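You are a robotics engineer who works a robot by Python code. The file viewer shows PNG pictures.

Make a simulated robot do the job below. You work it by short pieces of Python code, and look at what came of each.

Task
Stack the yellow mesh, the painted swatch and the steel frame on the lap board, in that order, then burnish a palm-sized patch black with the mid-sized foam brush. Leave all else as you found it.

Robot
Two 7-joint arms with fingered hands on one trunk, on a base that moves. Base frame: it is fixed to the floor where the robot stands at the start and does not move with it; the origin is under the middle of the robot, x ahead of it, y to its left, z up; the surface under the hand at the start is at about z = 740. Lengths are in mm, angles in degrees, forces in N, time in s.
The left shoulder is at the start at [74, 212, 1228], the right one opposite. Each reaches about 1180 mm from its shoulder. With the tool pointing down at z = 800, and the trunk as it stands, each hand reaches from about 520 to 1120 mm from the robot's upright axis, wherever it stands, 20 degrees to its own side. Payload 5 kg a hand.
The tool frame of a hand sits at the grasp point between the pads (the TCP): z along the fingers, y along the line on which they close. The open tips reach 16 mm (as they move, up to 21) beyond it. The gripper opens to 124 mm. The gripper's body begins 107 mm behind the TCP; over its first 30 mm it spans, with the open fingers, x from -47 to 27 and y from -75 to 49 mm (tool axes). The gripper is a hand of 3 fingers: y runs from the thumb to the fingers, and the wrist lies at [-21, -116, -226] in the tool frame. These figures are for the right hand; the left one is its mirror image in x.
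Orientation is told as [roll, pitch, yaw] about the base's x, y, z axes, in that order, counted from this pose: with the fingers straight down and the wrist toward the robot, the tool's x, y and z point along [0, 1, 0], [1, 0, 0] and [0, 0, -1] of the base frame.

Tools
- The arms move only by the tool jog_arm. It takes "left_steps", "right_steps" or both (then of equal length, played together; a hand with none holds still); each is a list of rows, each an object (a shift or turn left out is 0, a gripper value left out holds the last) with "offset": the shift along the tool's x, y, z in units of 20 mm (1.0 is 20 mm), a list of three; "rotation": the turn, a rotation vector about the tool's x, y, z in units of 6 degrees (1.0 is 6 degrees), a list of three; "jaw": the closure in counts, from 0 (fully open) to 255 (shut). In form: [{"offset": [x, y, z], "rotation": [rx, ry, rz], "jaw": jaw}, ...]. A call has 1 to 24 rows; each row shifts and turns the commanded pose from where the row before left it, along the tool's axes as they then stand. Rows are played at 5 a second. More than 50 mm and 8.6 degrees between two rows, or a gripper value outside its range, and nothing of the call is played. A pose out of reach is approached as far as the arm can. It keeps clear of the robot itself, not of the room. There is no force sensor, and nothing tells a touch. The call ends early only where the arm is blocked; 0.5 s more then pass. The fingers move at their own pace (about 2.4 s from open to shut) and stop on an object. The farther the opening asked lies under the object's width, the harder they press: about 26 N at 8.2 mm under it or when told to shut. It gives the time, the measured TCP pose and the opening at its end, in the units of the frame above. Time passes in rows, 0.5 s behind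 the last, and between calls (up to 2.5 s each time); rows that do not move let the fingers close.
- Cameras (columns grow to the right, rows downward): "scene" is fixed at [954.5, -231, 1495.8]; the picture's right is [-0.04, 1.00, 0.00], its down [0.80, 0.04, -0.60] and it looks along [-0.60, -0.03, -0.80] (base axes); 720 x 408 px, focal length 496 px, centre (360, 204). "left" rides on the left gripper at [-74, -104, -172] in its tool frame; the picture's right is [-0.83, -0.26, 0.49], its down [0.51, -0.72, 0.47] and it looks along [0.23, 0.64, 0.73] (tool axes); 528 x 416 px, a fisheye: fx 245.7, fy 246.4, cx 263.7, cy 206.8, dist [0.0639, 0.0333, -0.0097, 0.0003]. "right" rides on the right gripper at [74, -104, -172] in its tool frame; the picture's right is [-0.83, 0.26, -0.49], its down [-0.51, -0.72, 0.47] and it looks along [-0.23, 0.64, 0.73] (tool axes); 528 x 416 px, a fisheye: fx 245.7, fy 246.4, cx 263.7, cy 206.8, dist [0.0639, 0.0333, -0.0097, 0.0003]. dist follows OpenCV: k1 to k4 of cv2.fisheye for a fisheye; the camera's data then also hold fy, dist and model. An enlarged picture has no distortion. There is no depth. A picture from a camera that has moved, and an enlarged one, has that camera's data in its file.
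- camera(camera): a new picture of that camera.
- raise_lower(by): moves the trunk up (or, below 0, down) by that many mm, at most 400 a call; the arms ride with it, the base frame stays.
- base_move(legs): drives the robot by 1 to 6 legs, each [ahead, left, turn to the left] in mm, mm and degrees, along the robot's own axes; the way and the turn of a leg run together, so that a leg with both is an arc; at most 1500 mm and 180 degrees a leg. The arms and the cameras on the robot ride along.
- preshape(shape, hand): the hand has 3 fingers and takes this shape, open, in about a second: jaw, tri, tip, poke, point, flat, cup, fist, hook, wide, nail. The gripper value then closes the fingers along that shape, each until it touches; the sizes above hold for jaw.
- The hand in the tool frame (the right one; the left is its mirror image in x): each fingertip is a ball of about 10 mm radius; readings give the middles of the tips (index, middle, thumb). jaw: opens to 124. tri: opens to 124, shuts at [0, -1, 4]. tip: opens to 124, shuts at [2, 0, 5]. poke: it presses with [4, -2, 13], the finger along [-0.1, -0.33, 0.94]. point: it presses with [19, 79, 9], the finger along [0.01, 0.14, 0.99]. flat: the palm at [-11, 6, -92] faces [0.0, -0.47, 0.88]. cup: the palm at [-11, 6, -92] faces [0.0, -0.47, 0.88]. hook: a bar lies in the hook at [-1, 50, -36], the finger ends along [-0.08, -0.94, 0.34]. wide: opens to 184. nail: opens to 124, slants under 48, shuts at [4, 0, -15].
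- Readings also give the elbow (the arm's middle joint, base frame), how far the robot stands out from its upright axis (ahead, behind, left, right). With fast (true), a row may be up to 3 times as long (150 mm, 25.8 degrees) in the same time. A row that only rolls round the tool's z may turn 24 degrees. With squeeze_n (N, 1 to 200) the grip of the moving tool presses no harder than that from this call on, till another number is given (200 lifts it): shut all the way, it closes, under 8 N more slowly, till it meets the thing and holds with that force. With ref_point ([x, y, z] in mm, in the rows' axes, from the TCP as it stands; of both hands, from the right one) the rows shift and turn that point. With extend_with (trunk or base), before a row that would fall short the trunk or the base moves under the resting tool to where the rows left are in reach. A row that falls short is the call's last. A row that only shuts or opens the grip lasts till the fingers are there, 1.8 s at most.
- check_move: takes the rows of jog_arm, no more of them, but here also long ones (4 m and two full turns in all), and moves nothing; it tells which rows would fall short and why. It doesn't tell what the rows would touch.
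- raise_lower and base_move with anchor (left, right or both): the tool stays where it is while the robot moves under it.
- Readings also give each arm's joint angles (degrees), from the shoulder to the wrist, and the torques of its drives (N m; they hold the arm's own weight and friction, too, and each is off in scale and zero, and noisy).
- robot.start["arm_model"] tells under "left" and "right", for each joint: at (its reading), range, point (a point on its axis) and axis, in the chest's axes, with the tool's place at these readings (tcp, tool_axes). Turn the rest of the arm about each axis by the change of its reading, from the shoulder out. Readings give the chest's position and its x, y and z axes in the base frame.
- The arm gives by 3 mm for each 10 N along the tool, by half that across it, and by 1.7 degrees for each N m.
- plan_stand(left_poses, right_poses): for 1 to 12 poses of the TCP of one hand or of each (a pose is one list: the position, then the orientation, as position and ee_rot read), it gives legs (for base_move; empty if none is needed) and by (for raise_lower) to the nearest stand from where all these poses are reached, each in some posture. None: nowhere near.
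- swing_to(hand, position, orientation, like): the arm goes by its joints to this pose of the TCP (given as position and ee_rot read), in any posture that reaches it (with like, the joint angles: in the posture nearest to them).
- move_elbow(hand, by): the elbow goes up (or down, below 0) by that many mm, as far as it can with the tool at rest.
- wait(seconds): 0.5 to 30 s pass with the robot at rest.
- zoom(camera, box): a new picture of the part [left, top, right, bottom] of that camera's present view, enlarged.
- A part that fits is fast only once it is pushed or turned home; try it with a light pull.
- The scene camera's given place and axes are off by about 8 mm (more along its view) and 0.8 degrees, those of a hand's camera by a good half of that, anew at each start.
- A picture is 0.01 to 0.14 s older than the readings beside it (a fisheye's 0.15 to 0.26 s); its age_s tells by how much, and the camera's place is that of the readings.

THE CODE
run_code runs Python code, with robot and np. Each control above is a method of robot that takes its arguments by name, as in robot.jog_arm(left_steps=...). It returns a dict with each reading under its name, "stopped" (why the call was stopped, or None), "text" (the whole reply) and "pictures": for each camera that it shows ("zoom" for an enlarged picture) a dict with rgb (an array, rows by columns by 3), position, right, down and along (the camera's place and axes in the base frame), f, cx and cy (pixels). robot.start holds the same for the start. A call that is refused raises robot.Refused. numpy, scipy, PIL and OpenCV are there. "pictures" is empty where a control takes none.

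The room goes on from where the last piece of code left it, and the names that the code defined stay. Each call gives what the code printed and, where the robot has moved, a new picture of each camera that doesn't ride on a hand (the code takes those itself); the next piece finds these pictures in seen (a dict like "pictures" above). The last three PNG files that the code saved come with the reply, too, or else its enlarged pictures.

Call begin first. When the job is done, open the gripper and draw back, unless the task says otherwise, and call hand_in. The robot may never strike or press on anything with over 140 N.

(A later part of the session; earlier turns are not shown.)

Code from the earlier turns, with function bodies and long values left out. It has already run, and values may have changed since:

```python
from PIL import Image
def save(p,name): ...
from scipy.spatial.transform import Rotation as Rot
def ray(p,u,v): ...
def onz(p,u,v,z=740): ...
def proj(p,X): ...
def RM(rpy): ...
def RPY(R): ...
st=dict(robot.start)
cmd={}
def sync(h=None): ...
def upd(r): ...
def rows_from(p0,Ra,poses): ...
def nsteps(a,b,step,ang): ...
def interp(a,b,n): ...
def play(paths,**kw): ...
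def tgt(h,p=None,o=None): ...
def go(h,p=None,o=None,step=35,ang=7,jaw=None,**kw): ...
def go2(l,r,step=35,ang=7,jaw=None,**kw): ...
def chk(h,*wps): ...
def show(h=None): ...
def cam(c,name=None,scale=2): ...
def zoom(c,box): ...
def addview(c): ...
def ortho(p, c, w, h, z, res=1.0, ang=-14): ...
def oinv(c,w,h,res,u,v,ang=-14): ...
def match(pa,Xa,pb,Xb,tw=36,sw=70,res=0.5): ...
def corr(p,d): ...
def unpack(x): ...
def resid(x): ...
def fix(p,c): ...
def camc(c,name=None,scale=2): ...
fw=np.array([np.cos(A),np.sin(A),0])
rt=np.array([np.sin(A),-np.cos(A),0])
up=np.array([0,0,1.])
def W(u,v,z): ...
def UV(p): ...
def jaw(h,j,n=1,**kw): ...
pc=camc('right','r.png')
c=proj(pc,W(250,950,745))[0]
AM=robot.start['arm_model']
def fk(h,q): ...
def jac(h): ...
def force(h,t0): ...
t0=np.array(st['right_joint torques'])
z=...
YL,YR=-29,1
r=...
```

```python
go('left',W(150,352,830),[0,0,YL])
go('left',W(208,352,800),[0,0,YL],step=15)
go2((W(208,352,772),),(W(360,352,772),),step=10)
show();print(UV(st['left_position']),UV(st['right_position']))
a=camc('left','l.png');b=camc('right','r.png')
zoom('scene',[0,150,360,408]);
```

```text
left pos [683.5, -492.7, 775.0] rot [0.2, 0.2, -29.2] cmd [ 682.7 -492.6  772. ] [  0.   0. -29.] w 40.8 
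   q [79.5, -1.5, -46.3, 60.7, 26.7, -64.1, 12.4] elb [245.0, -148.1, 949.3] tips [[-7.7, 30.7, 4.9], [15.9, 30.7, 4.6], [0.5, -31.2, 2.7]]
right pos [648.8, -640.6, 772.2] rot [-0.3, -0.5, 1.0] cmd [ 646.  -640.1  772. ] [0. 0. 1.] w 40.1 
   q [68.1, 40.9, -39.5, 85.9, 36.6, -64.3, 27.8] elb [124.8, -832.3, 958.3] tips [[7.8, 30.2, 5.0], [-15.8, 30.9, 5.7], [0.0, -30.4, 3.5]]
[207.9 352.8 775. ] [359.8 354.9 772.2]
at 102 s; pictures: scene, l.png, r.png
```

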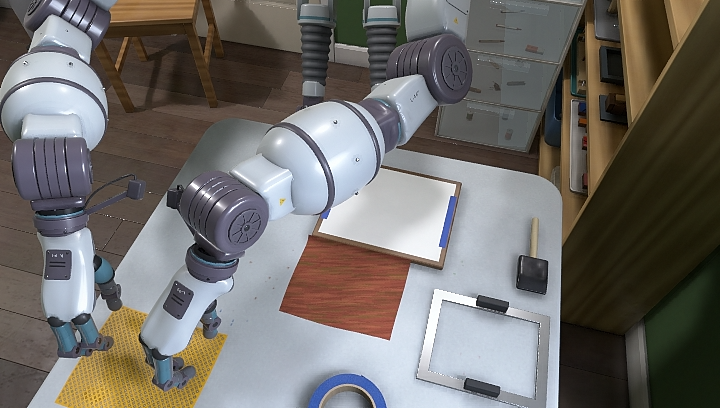

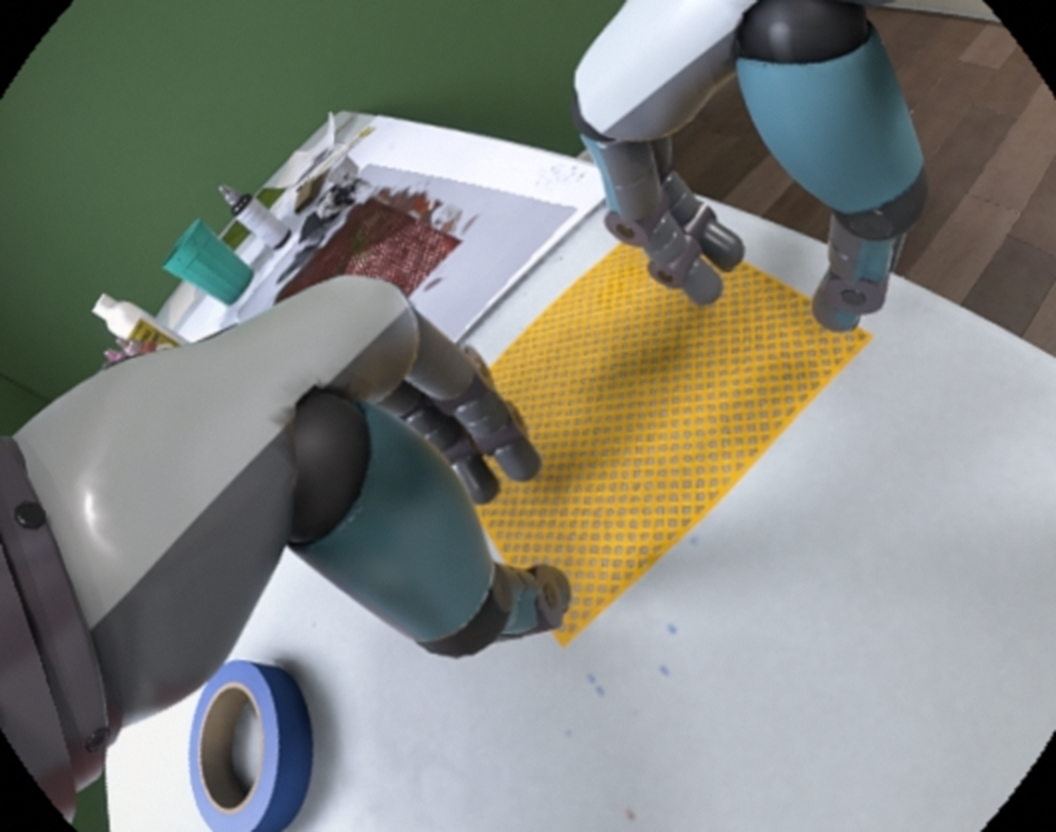

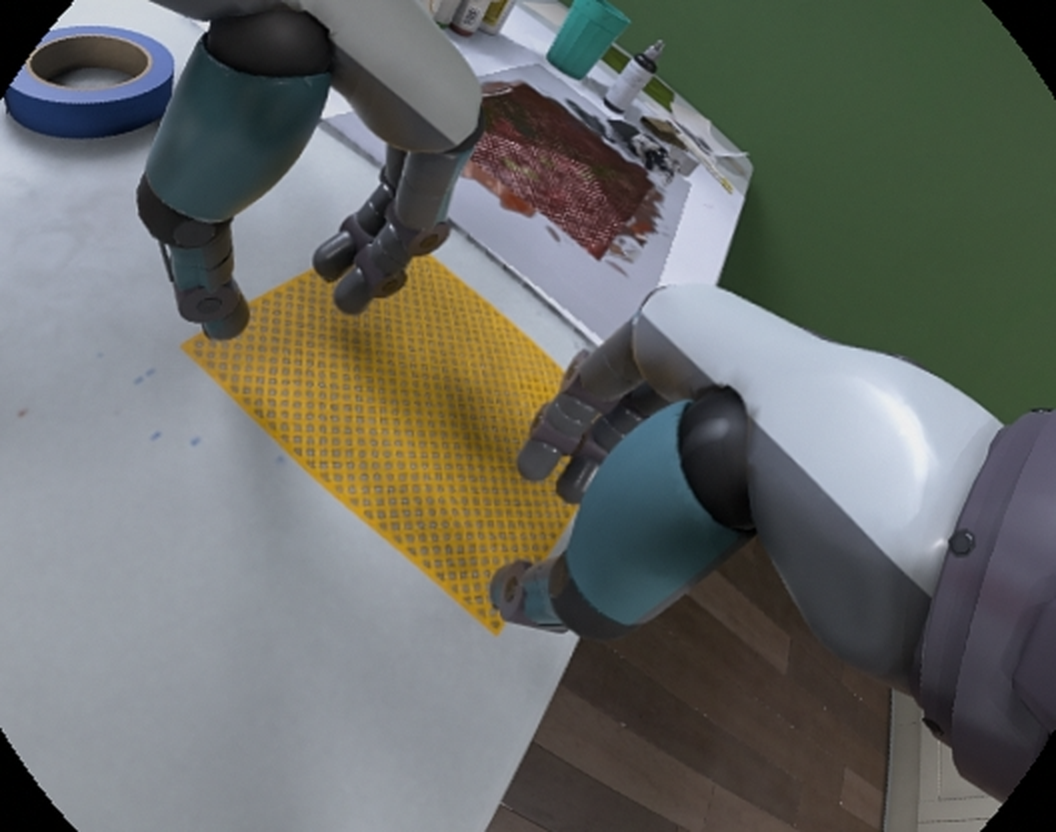

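```python
def touch(hs,zmin,fth=4,lag=3.0,dz=1.0,verbose=True):
    hs=[hs] if isinstance(hs,str) else list(hs)
    t0={h:np.array(st[h+'_joint torques']) for h in hs}
    e0={h:st[h+'_position'][2]-cmd[h][0][2] for h in hs}
    done={h:False for h in hs}
    while not all(done.values()):
        play({h:[(cmd[h][0]-(0 if done[h] else dz)*up,cmd[h][1])] for h in hs})
        line=''
        for h in hs:
            f=force(h,t0[h]);e=st[h+'_position'][2]-cmd[h][0][2]-e0[h]
            line+=f' {h} cmd {cmd[h][0][2]:.1f} z {st[h+"_position"][2]} lag {e:.1f} f {f} w {st[h+"_width"]} |'
            if (f[2]>fth and e>1.0) or e>lag or cmd[h][0][2]-dz<zmin: done[h]=True
        if verbose: print(line)
    return t0
go2((W(210,352,761),),(W(358,350,763),),step=5)
T0=touch(['left','right'],748,fth=5,lag=4)
show()
def side(h,name,half=60,dz=-10):
    o='left' if h=='right' else 'right'
    p=camc(o);c=proj(p,np.array(st[h+'_position'])+dz*up)[0]
    x0=np.clip(c[0]-half,0,528-2*half);y0=np.clip(c[1]-half,0,416-2*half)
    z=fix(zoom(o,[x0,y0,x0+2*half,y0+2*half]),o)
    if name: Image.fromarray(z['rgb']).save(name)
    return z
def sides(name='m.png',half=60,dz=-10):
    a=side('left',None,half,dz);b=side('right',None,half,dz)
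    Image.fromarray(np.hstack([a['rgb'],b['rgb']])).resize((1584,792),Image.LANCZOS).save(name)
sides()
```

```text
left cmd 760.0 z 762.5 lag 1.0 f [-0.1  1.  -0. ] w 40.8 | right cmd 762.0 z 761.8 lag -1.0 f [-1.  -0.3  0.9] w 40.1 |
 left cmd 759.0 z 760.8 lag 0.3 f [-0.2  1.2  0.5] w 40.8 | right cmd 761.0 z 761.5 lag -0.3 f [-1.  -0.8  1.1] w 40.1 |
 left cmd 758.0 z 760.0 lag 0.5 f [-0.8  1.6  0.7] w 40.8 | right cmd 760.0 z 760.3 lag -0.5 f [-1.1 -1.   0.7] w 40.1 |
 left cmd 757.0 z 758.5 lag 0.0 f [-1.6  2.2  1.3] w 40.8 | right cmd 759.0 z 759.0 lag -0.8 f [-2.3 -0.3  1.2] w 40.1 |
 left cmd 756.0 z 758.6 lag 1.1 f [ 0.2  0.6 -0.1] w 40.8 | right cmd 758.0 z 758.0 lag -0.8 f [ 0.1 -0.1  0.2] w 40.1 |
 left cmd 755.0 z 757.2 lag 0.7 f [-0.1  0.9  1. ] w 40.9 | right cmd 757.0 z 758.0 lag 0.2 f [-1.8 -0.5  1.8] w 40.1 |
 left cmd 754.0 z 757.1 lag 1.6 f [0.8 0.9 1.7] w 40.9 | right cmd 756.0 z 757.3 lag 0.5 f [-0.7 -0.7  1.2] w 43.4 |
 left cmd 753.0 z 756.7 lag 2.2 f [0.  1.4 3.9] w 41.8 | right cmd 755.0 z 756.9 lag 1.1 f [ 0.7 -0.7  2.2] w 37.0 |
 left cmd 752.0 z 756.7 lag 3.2 f [-0.   1.3  5.1] w 41.1 | right cmd 754.0 z 757.4 lag 2.6 f [1.8 0.5 4.9] w 33.3 |
 left cmd 752.0 z 757.1 lag 3.6 f [-1.2  1.8  5.8] w 40.5 | right cmd 753.0 z 757.4 lag 3.6 f [0.  1.  4.7] w 33.3 |
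 left cmd 752.0 z 756.9 lag 3.4 f [1.5 0.2 4. ] w 41.6 | right cmd 752.0 z 757.4 lag 4.6 f [-1.9 -1.1  7.8] w 33.3 |
left pos [682.7, -495.3, 756.9] rot [0.0, 0.1, -29.2] cmd [ 682.2 -494.5  752. ] [  0.   0. -29.] w 41.6 
   q [78.9, -2.0, -46.5, 59.1, 26.2, -62.4, 12.1] elb [240.5, -150.4, 947.6] tips [[-7.9, 30.0, 5.3], [15.9, 29.8, 4.6], [-0.5, -31.0, 3.3]]
right pos [646.3, -638.2, 757.4] rot [-0.2, -0.8, 1.1] cmd [ 644.5 -637.6  752. ] [0. 0. 1.] w 33.3 
   q [67.1, 40.4, -39.6, 85.2, 35.6, -62.8, 28.0] elb [121.2, -827.4, 953.5] tips [[7.4, 25.9, 5.1], [-16.0, 26.7, 4.0], [0.5, -26.7, 2.8]]
at 109 s; pictures: scene, m.png
```

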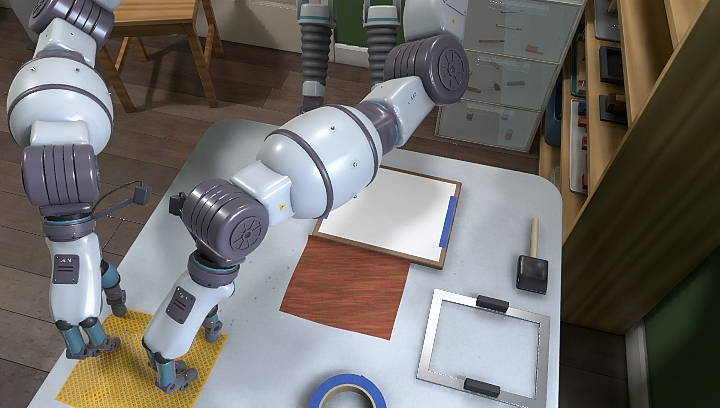

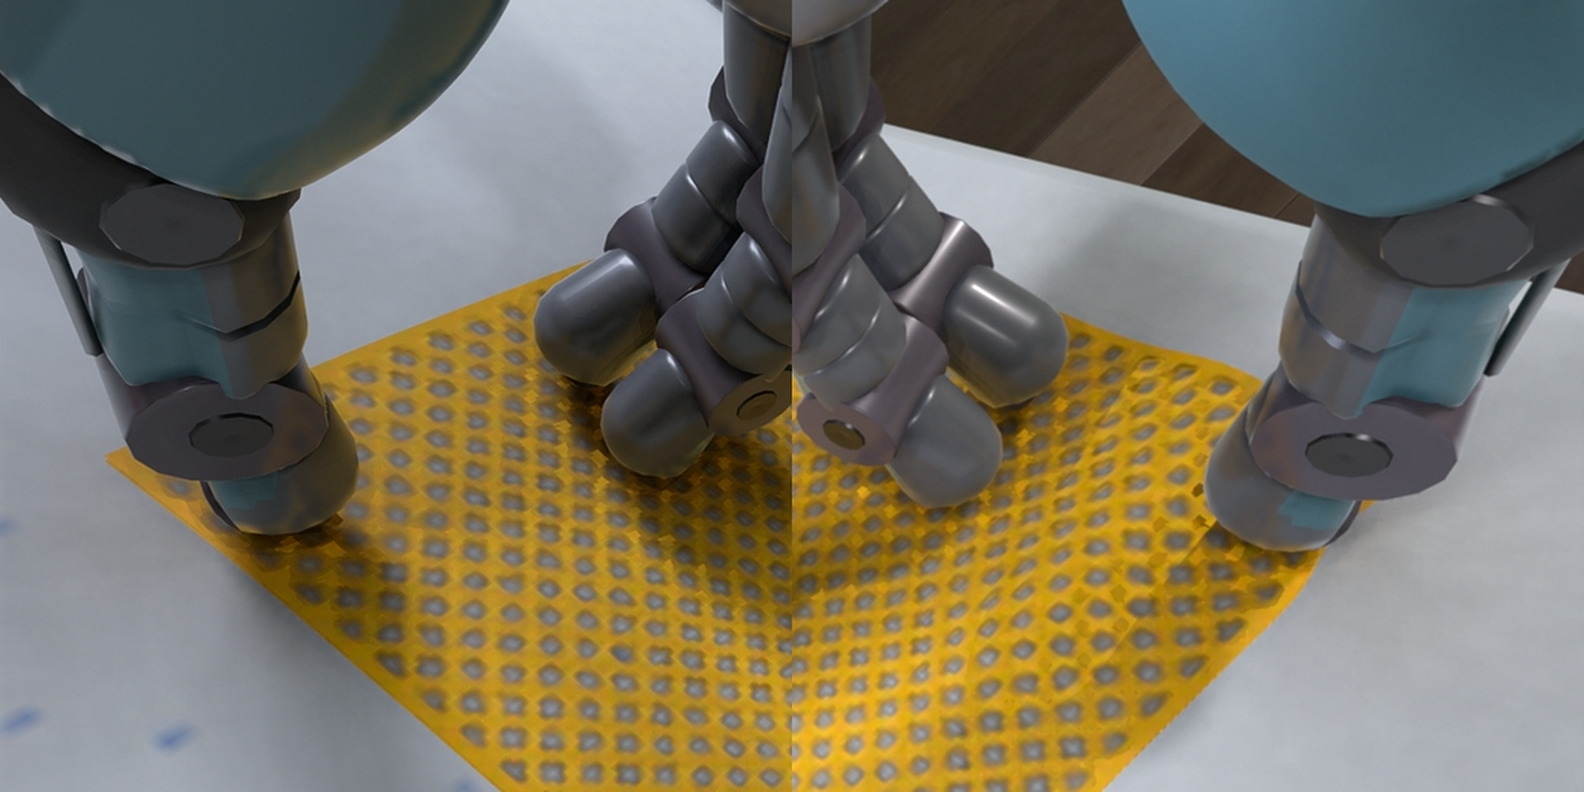

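```python
play({h:[(cmd[h][0],cmd[h][1],j) for j in (185,200,215,230,245,255,255,255)] for h in ('left','right')})
show();print({h:force(h,T0[h]) for h in T0})
sides()
a=camc('left','l.png')
```

```text
left pos [682.9, -494.1, 756.3] rot [-0.1, -0.1, -29.2] cmd [ 682.2 -494.5  752. ] [  0.   0. -29.] w 6.0 
   q [78.8, -1.9, -46.5, 59.1, 26.2, -62.1, 12.1] elb [241.5, -153.4, 946.2] tips [[-9.6, 11.9, 3.5], [14.9, 8.6, 2.3], [-2.8, -5.0, 1.5]]
right pos [646.4, -637.1, 757.1] rot [-0.2, -0.7, 1.1] cmd [ 644.5 -637.6  752. ] [0. 0. 1.] w 8.7 
   q [67.1, 40.4, -39.6, 85.2, 35.7, -62.8, 28.0] elb [119.6, -827.7, 948.9] tips [[8.1, 10.6, 3.1], [-15.9, 12.7, 2.8], [0.9, -8.1, 1.7]]
{'left': array([-0.5,  0.3,  4.2]), 'right': array([-0.8,  1. ,  6. ])}
at 112 s; pictures: scene, m.png, l.png
```

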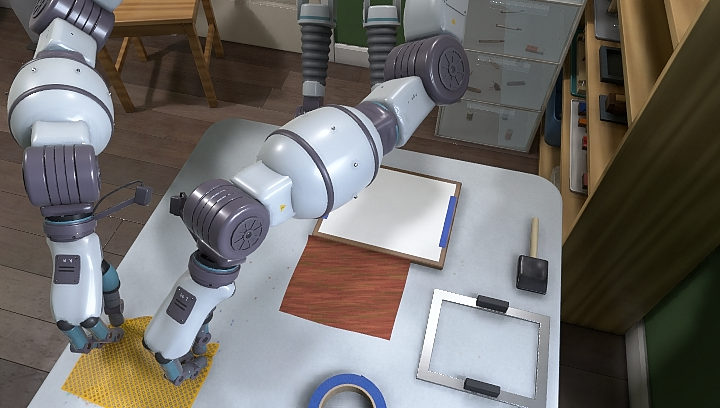

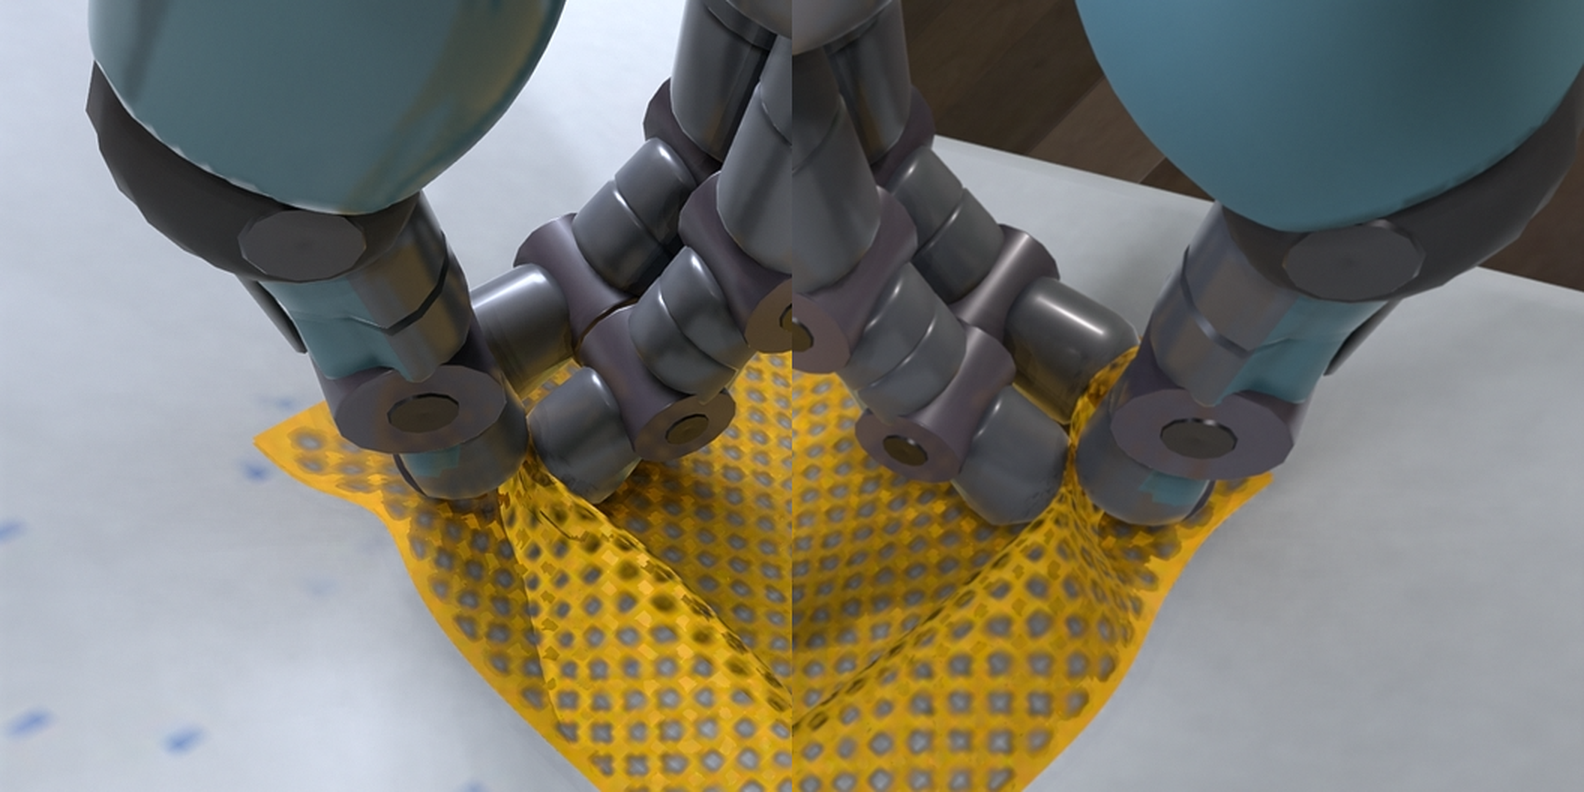

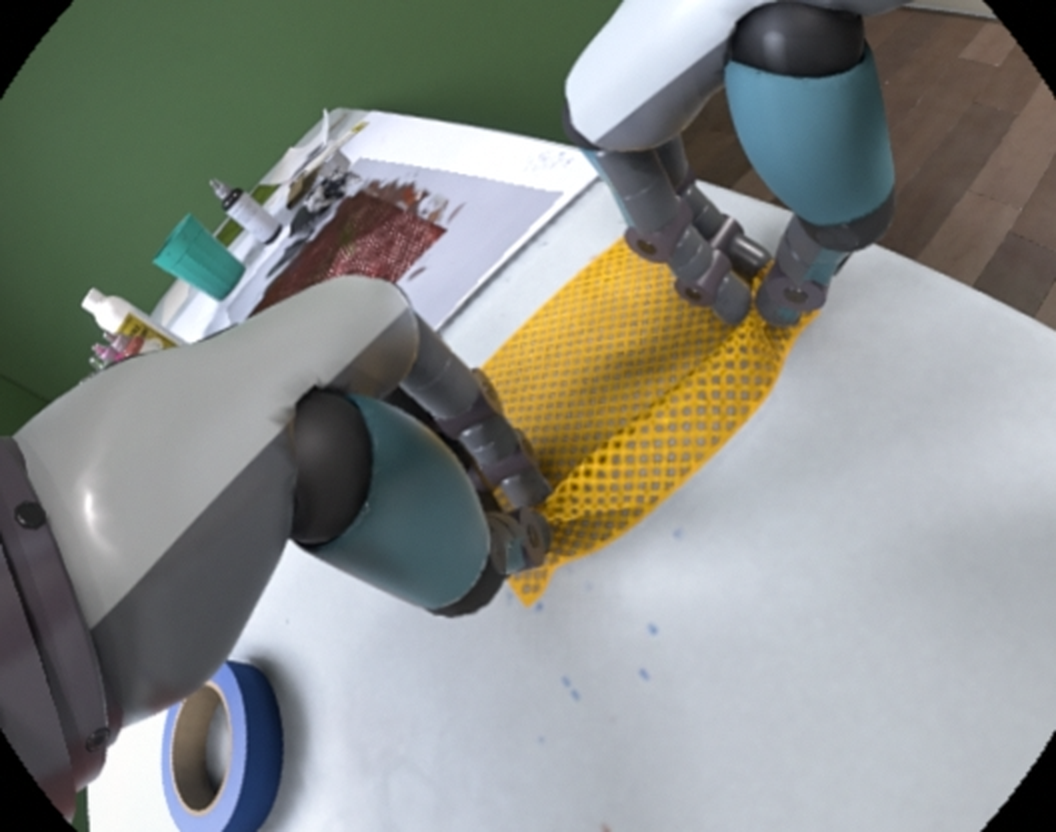

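```python
def mv2(du=0,dv=0,dz=0,step=10,**kw):
    d=du*rt+dv*fw+dz*up
    return go2((cmd['left'][0]+d,),(cmd['right'][0]+d,),step=step,**kw)
mv2(dz=25,step=5)
mv2(dz=55,dv=5,step=8)
show()
sides(half=100,dz=-30)
a=camc('left','l.png')
```

```text
left pos [688.1, -497.2, 834.8] rot [0.0, 0.1, -29.1] cmd [ 687.1 -495.7  832. ] [  0.   0. -29.] w 1.2 
   q [82.7, -1.5, -45.6, 63.3, 28.1, -69.1, 13.2] elb [259.7, -149.6, 971.8] tips [[-7.5, 11.8, 4.8], [15.8, 6.1, 3.0], [-1.0, -4.7, 2.2]]
right pos [651.2, -639.3, 831.9] rot [-0.3, -0.4, 1.0] cmd [ 649.3 -638.8  832. ] [0. 0. 1.] w 1.2 
   q [71.6, 42.0, -38.7, 88.6, 38.9, -69.5, 27.8] elb [138.1, -837.0, 981.6] tips [[11.7, 11.0, 4.8], [-15.6, 6.3, 3.7], [4.0, -8.0, 2.0]]
at 115 s; pictures: scene, m.png, l.png
```

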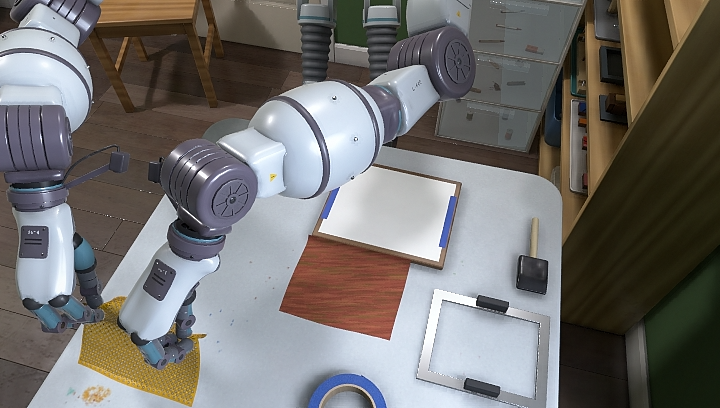

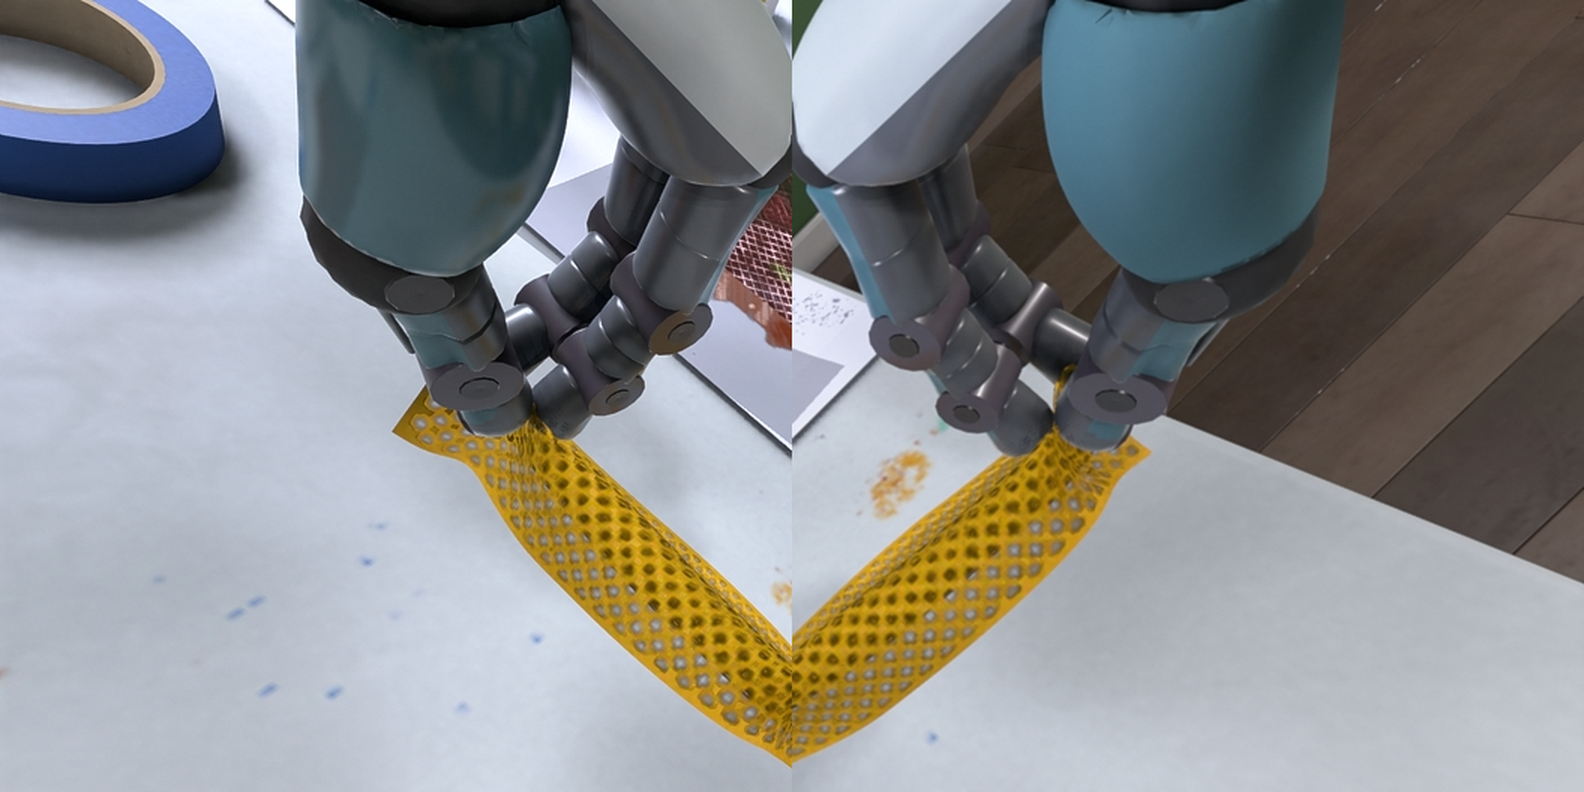

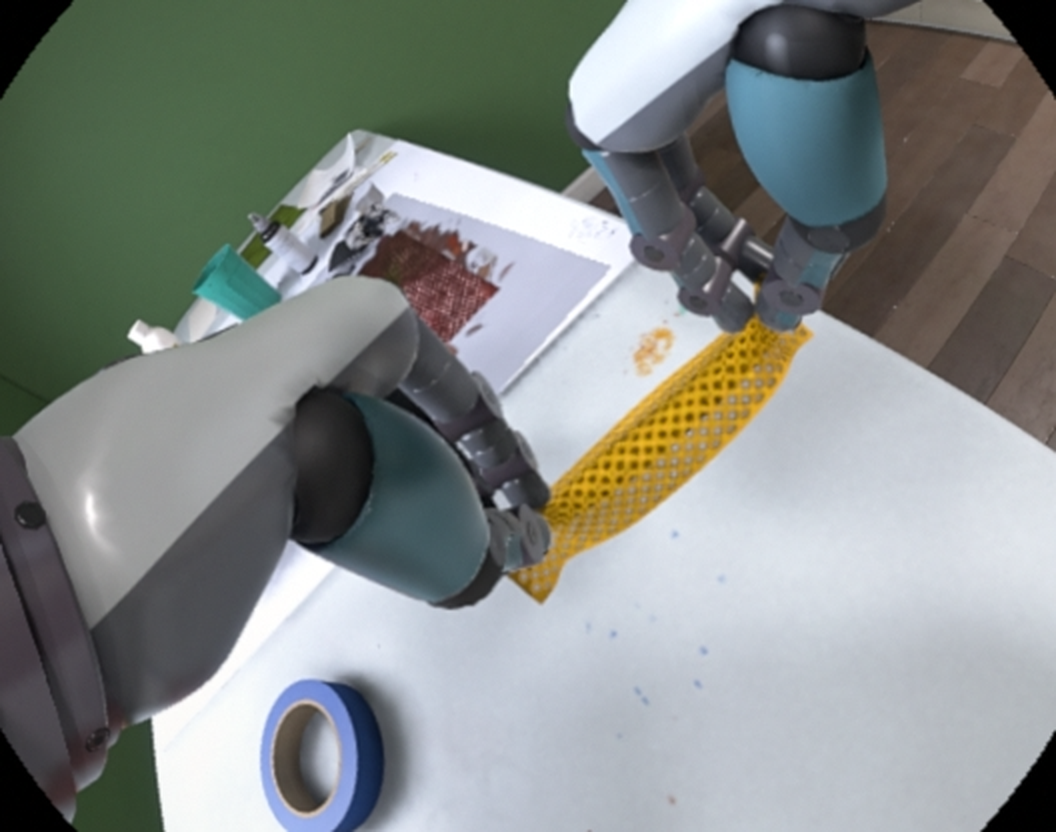

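```python
mv2(dz=70,dv=-10,step=14)
go2((W(-74,70,900),),(W(74,68,902),),step=20)
show();print(UV(st['left_position']),UV(st['right_position']))
a=camc('left','l.png');z=zoom('scene',[260,110,520,350])
```

```text
left pos [478.2, -150.1, 902.5] rot [0.0, 0.0, -29.1] cmd [ 477.3 -150.7  900. ] [  0.   0. -29.] w 1.2 
   q [60.1, 38.2, -26.9, 117.1, 46.6, -84.9, 12.6] elb [85.4, 173.1, 918.3] tips [[-7.5, 11.8, 4.8], [15.8, 6.1, 3.0], [-1.0, -4.7, 2.2]]
right pos [441.5, -292.8, 899.6] rot [-0.3, -0.3, 0.9] cmd [ 439.6 -293.9  902. ] [0. 0. 1.] w 1.1 
   q [72.6, 21.8, -53.4, 119.6, 19.3, -105.1, 58.8] elb [193.5, -683.9, 917.6] tips [[12.3, 10.4, 4.4], [-15.6, 6.3, 3.7], [4.0, -8.0, 2.0]]
[-74.8  70.7 902.5] [ 72.5  69.6 899.6]
at 122 s; pictures: scene, l.png
```

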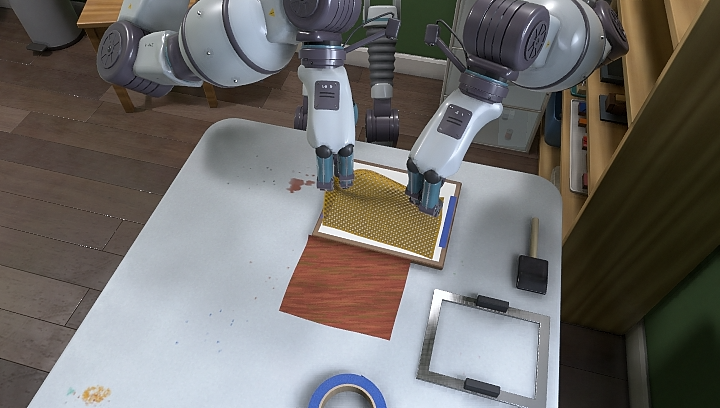

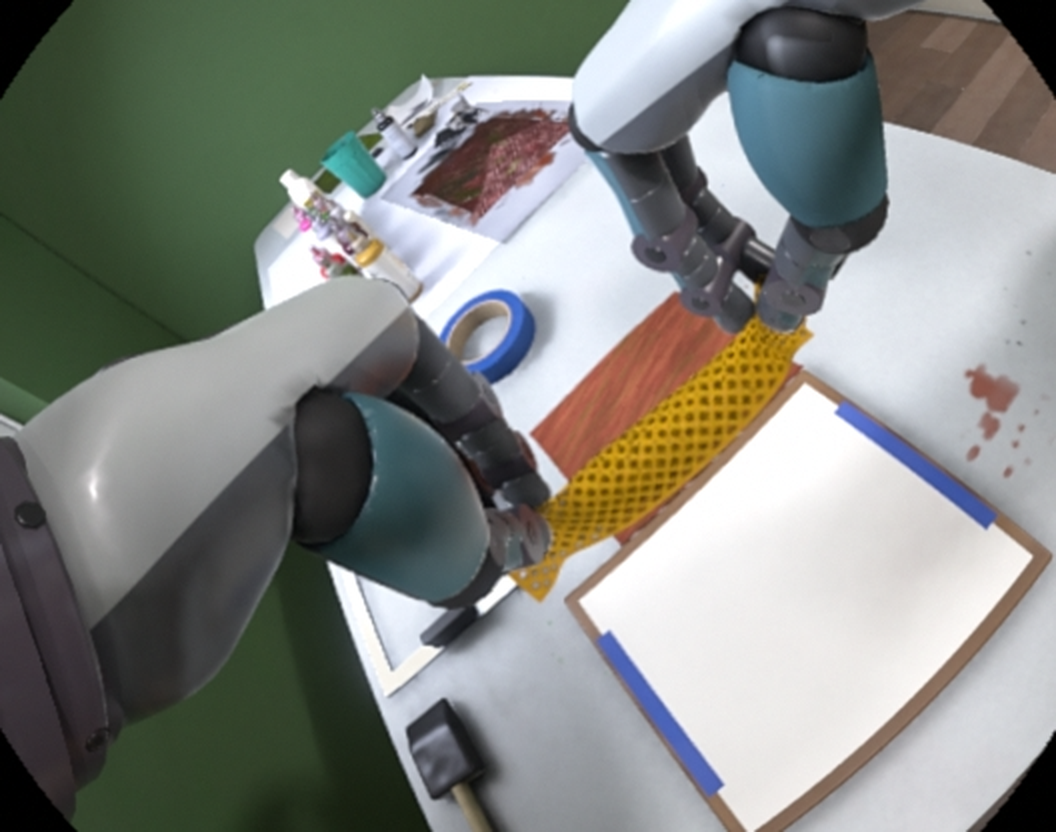

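```python
def scn(name='s.png',box=(280,120,500,300),scale=2):
    z=fix(zoom('scene',box),'scene')
    if name:
        im=Image.fromarray(z['rgb']);im.resize((int(im.width*scale),int(im.height*scale)),Image.LANCZOS).save(name)
    return z
go2((W(-74,55,872),),(W(75,53,875),),step=10)
z=scn('s0.png',scale=1.5)
go2((W(-74,15,835),),(W(75,13,838),),step=8)
z=scn('s1.png',scale=1.5)
show();print(UV(st['left_position']),UV(st['right_position']))
a=camc('left','l.png')
```

```text
left pos [425.4, -138.1, 835.7] rot [0.0, 0.1, -29.1] cmd [ 424.  -137.4  835. ] [  0.   0. -29.] w 1.2 
   q [49.1, 42.3, -25.7, 122.2, 43.6, -78.5, 13.3] elb [14.1, 198.7, 899.6] tips [[-7.5, 11.8, 4.8], [15.8, 6.1, 3.0], [-1.0, -4.7, 2.2]]
right pos [388.9, -281.9, 835.2] rot [-0.4, -0.3, 0.9] cmd [ 386.  -281.5  838. ] [0. 0. 1.] w 1.1 
   q [66.0, 22.9, -58.5, 123.1, 12.7, -103.2, 62.7] elb [152.3, -691.1, 884.5] tips [[12.3, 10.4, 4.4], [-15.6, 6.3, 3.7], [4.0, -8.0, 2.0]]
[-73.7  16.6 835.7] [ 74.7  15.9 835.2]
at 125 s; pictures: scene, s0.png, s1.png, l.png
```

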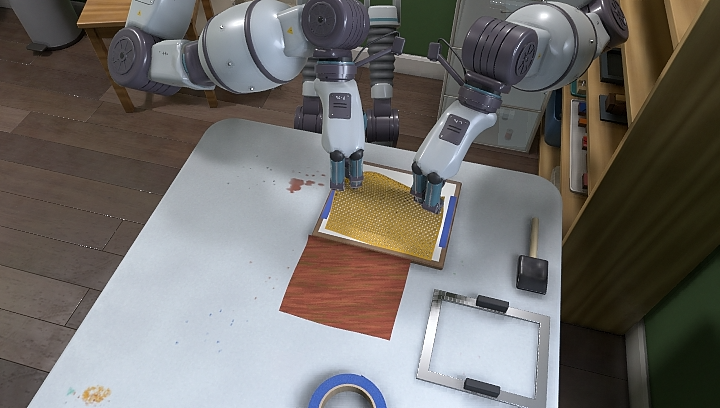

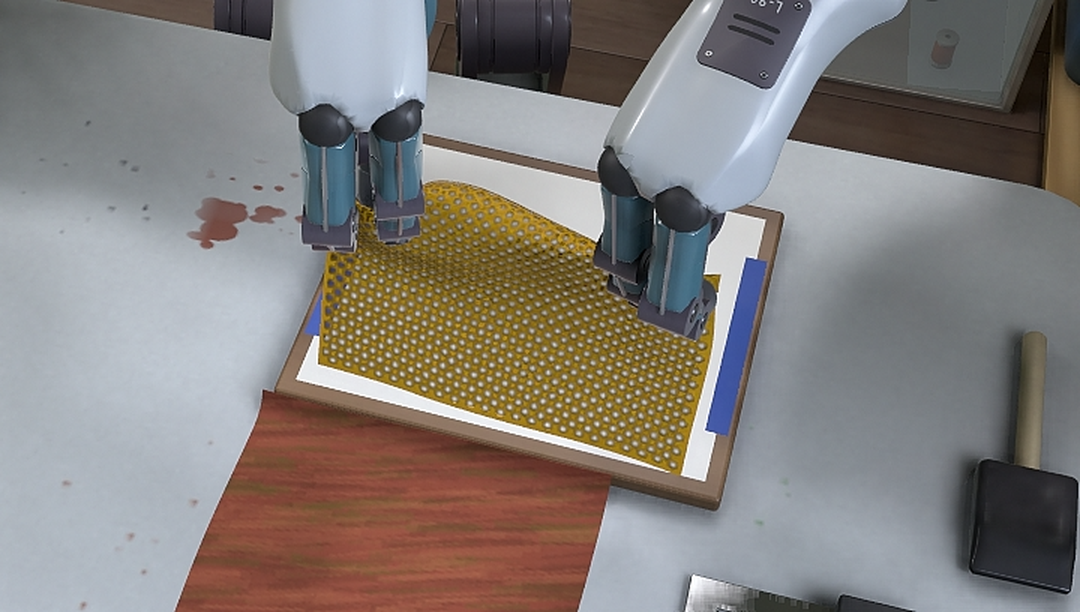

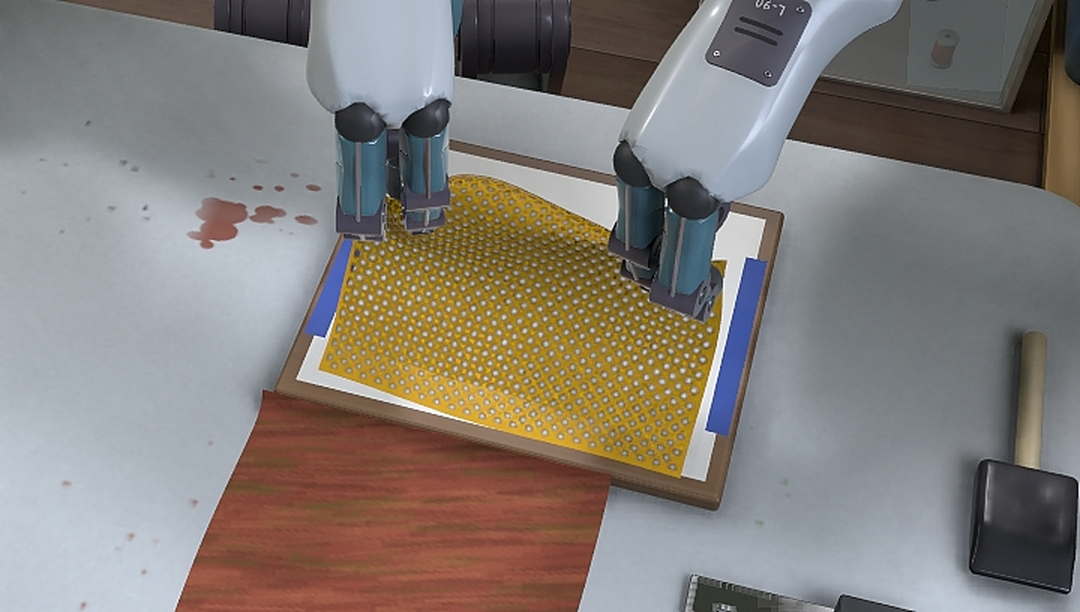

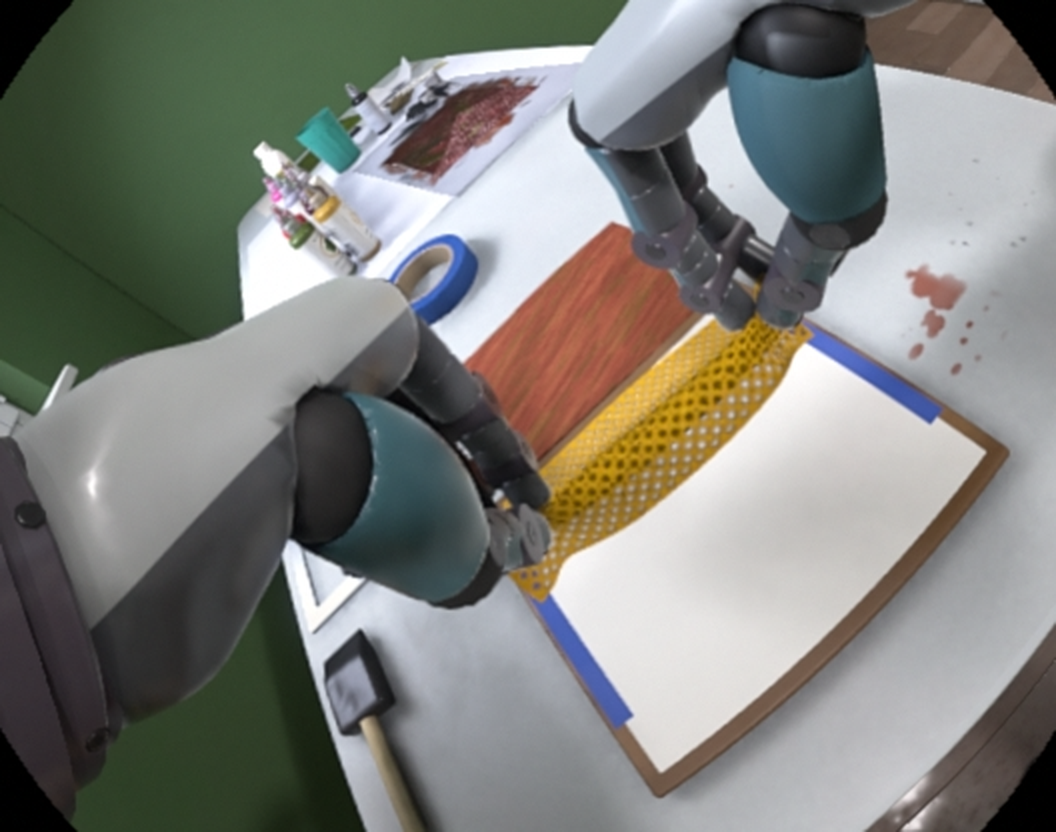

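```python
go2((W(-74,-26,776),),(W(75,-28,779),),step=7)
z=scn('s1.png',scale=1.5)
Image.fromarray(ortho(z,W(0,0,0),300,260,751,0.3)).save('o.png')
show();print(UV(st['left_position']),UV(st['right_position']))
a=camc('left','l.png')
```

```text
left pos [383.9, -128.4, 778.4] rot [0.0, 0.1, -29.1] cmd [ 384.2 -127.5  776. ] [  0.   0. -29.] w 1.2 
   q [40.0, 44.8, -25.2, 124.1, 39.9, -71.6, 13.2] elb [-40.7, 210.9, 896.1] tips [[-7.5, 11.8, 4.8], [15.8, 6.1, 3.0], [-1.0, -4.7, 2.2]]
right pos [349.0, -273.1, 775.4] rot [-0.2, -0.3, 1.0] cmd [ 346.2 -271.6  779. ] [0. 0. 1.] w 1.1 
   q [61.2, 23.9, -63.6, 123.4, 6.8, -99.9, 66.2] elb [118.9, -700.6, 860.2] tips [[12.3, 10.4, 4.4], [-15.6, 6.3, 3.7], [4.0, -8.0, 2.0]]
[-73.1 -26.1 778.4] [ 75.8 -24.9 775.4]
at 128 s; pictures: scene, s1.png, o.png, l.png
```

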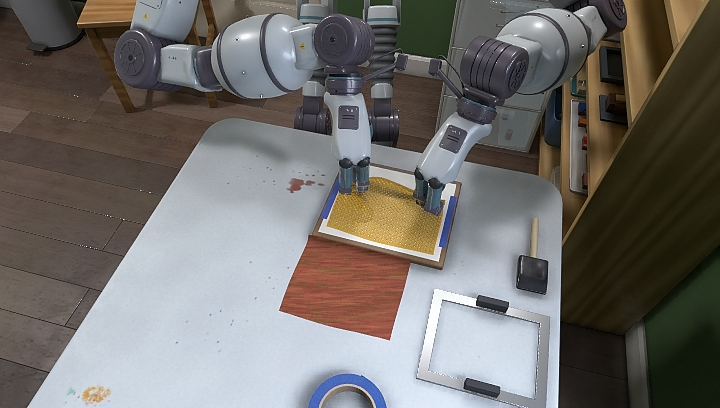

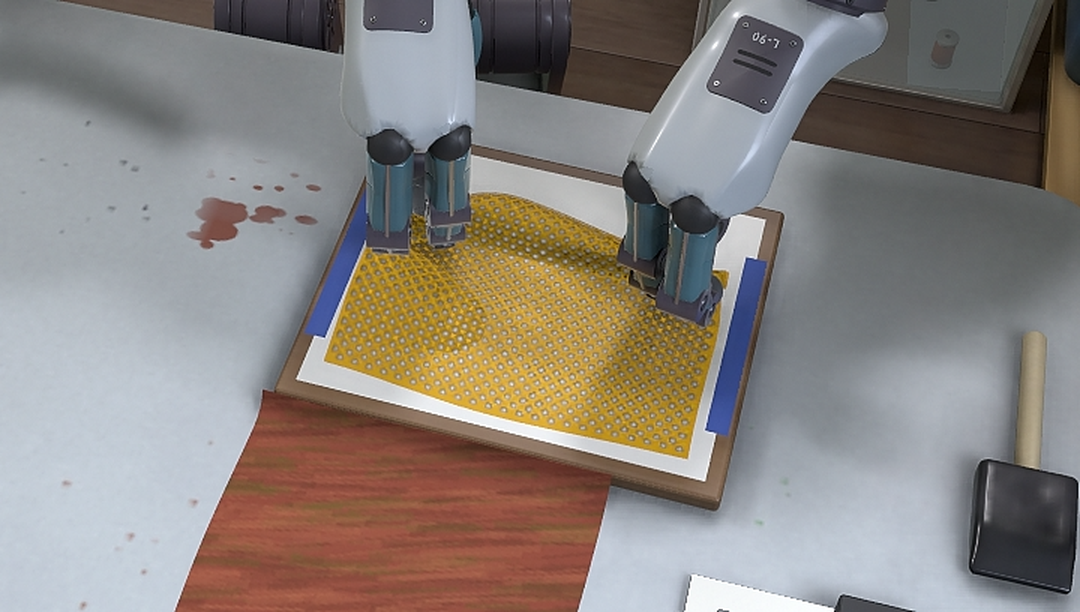

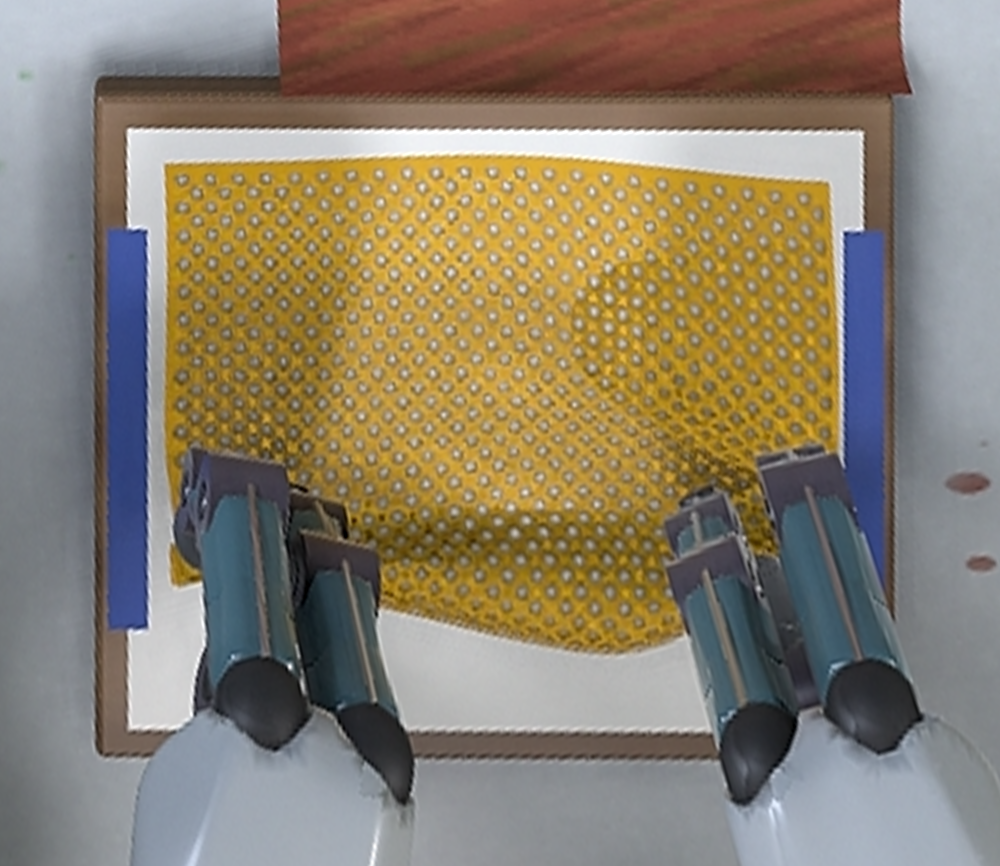

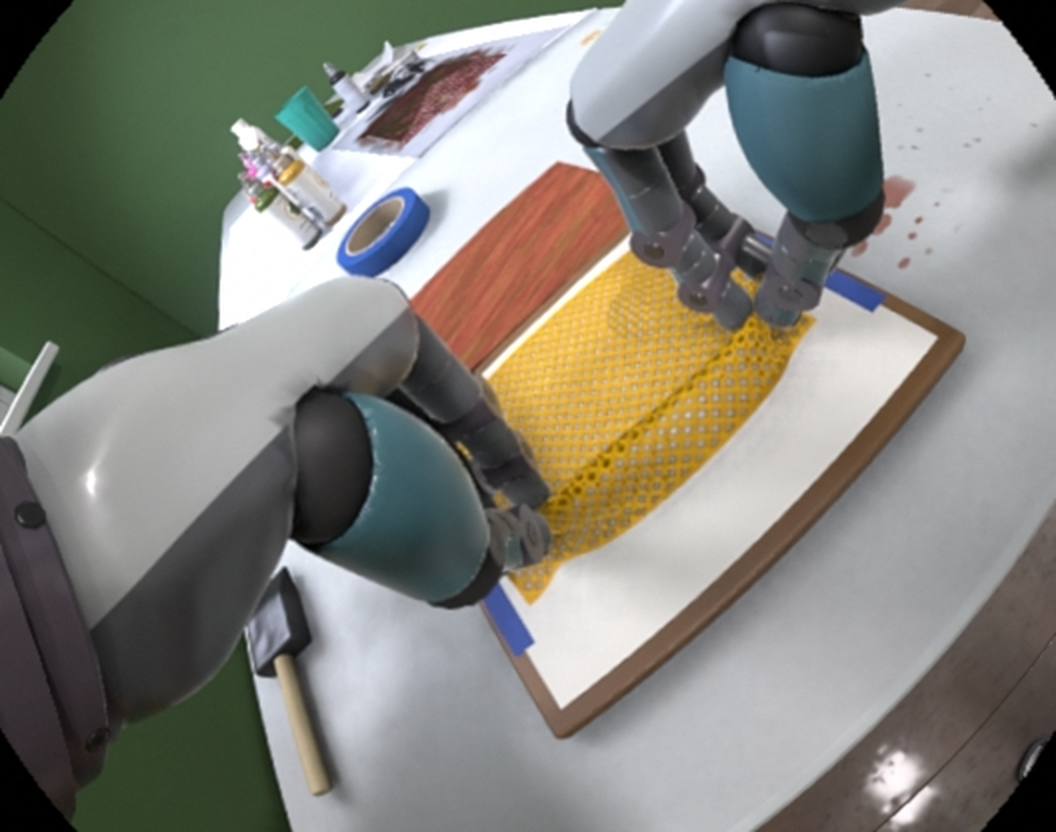

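```python
play({h:[(cmd[h][0]-fw*d-2*up,cmd[h][1],j) for d,j in ((0,240),(3,225),(6,210),(9,195),(12,180),(14,170),(14,170))] for h in ('left','right')})
a=camc('left','l.png')
mv2(dz=40,step=8)
go2((W(-130,-30,860),),(W(130,-30,860),),step=20)
z=scn('s1.png',scale=1.5)
a=camc('left');b=camc('right')
Image.fromarray(np.hstack([ortho(x,W(0,0,0),300,260,751,0.55) for x in (z,a,b)])).save('o.png')
show()
```

```text
left pos [393.6, -73.2, 863.0] rot [-0.1, 0.1, -29.2] cmd [393.8 -72.2 860. ] [  0.   0. -29.] w 38.4 
   q [43.8, 51.2, -18.4, 125.9, 51.7, -75.6, 11.7] elb [-30.8, 256.0, 944.4] tips [[-7.6, 30.6, 4.5], [13.9, 30.3, 4.3], [0.6, -31.3, 3.7]]
right pos [332.7, -324.7, 856.9] rot [-0.2, -0.3, 1.0] cmd [ 330.9 -324.5  860. ] [0. 0. 1.] w 39.0 
   q [63.3, 28.1, -56.8, 133.7, 13.9, -107.8, 64.0] elb [126.3, -733.4, 883.8] tips [[9.3, 29.3, 5.6], [-14.7, 30.0, 4.4], [0.0, -30.5, 4.1]]
at 133 s; pictures: scene, l.png, s1.png, o.png
```

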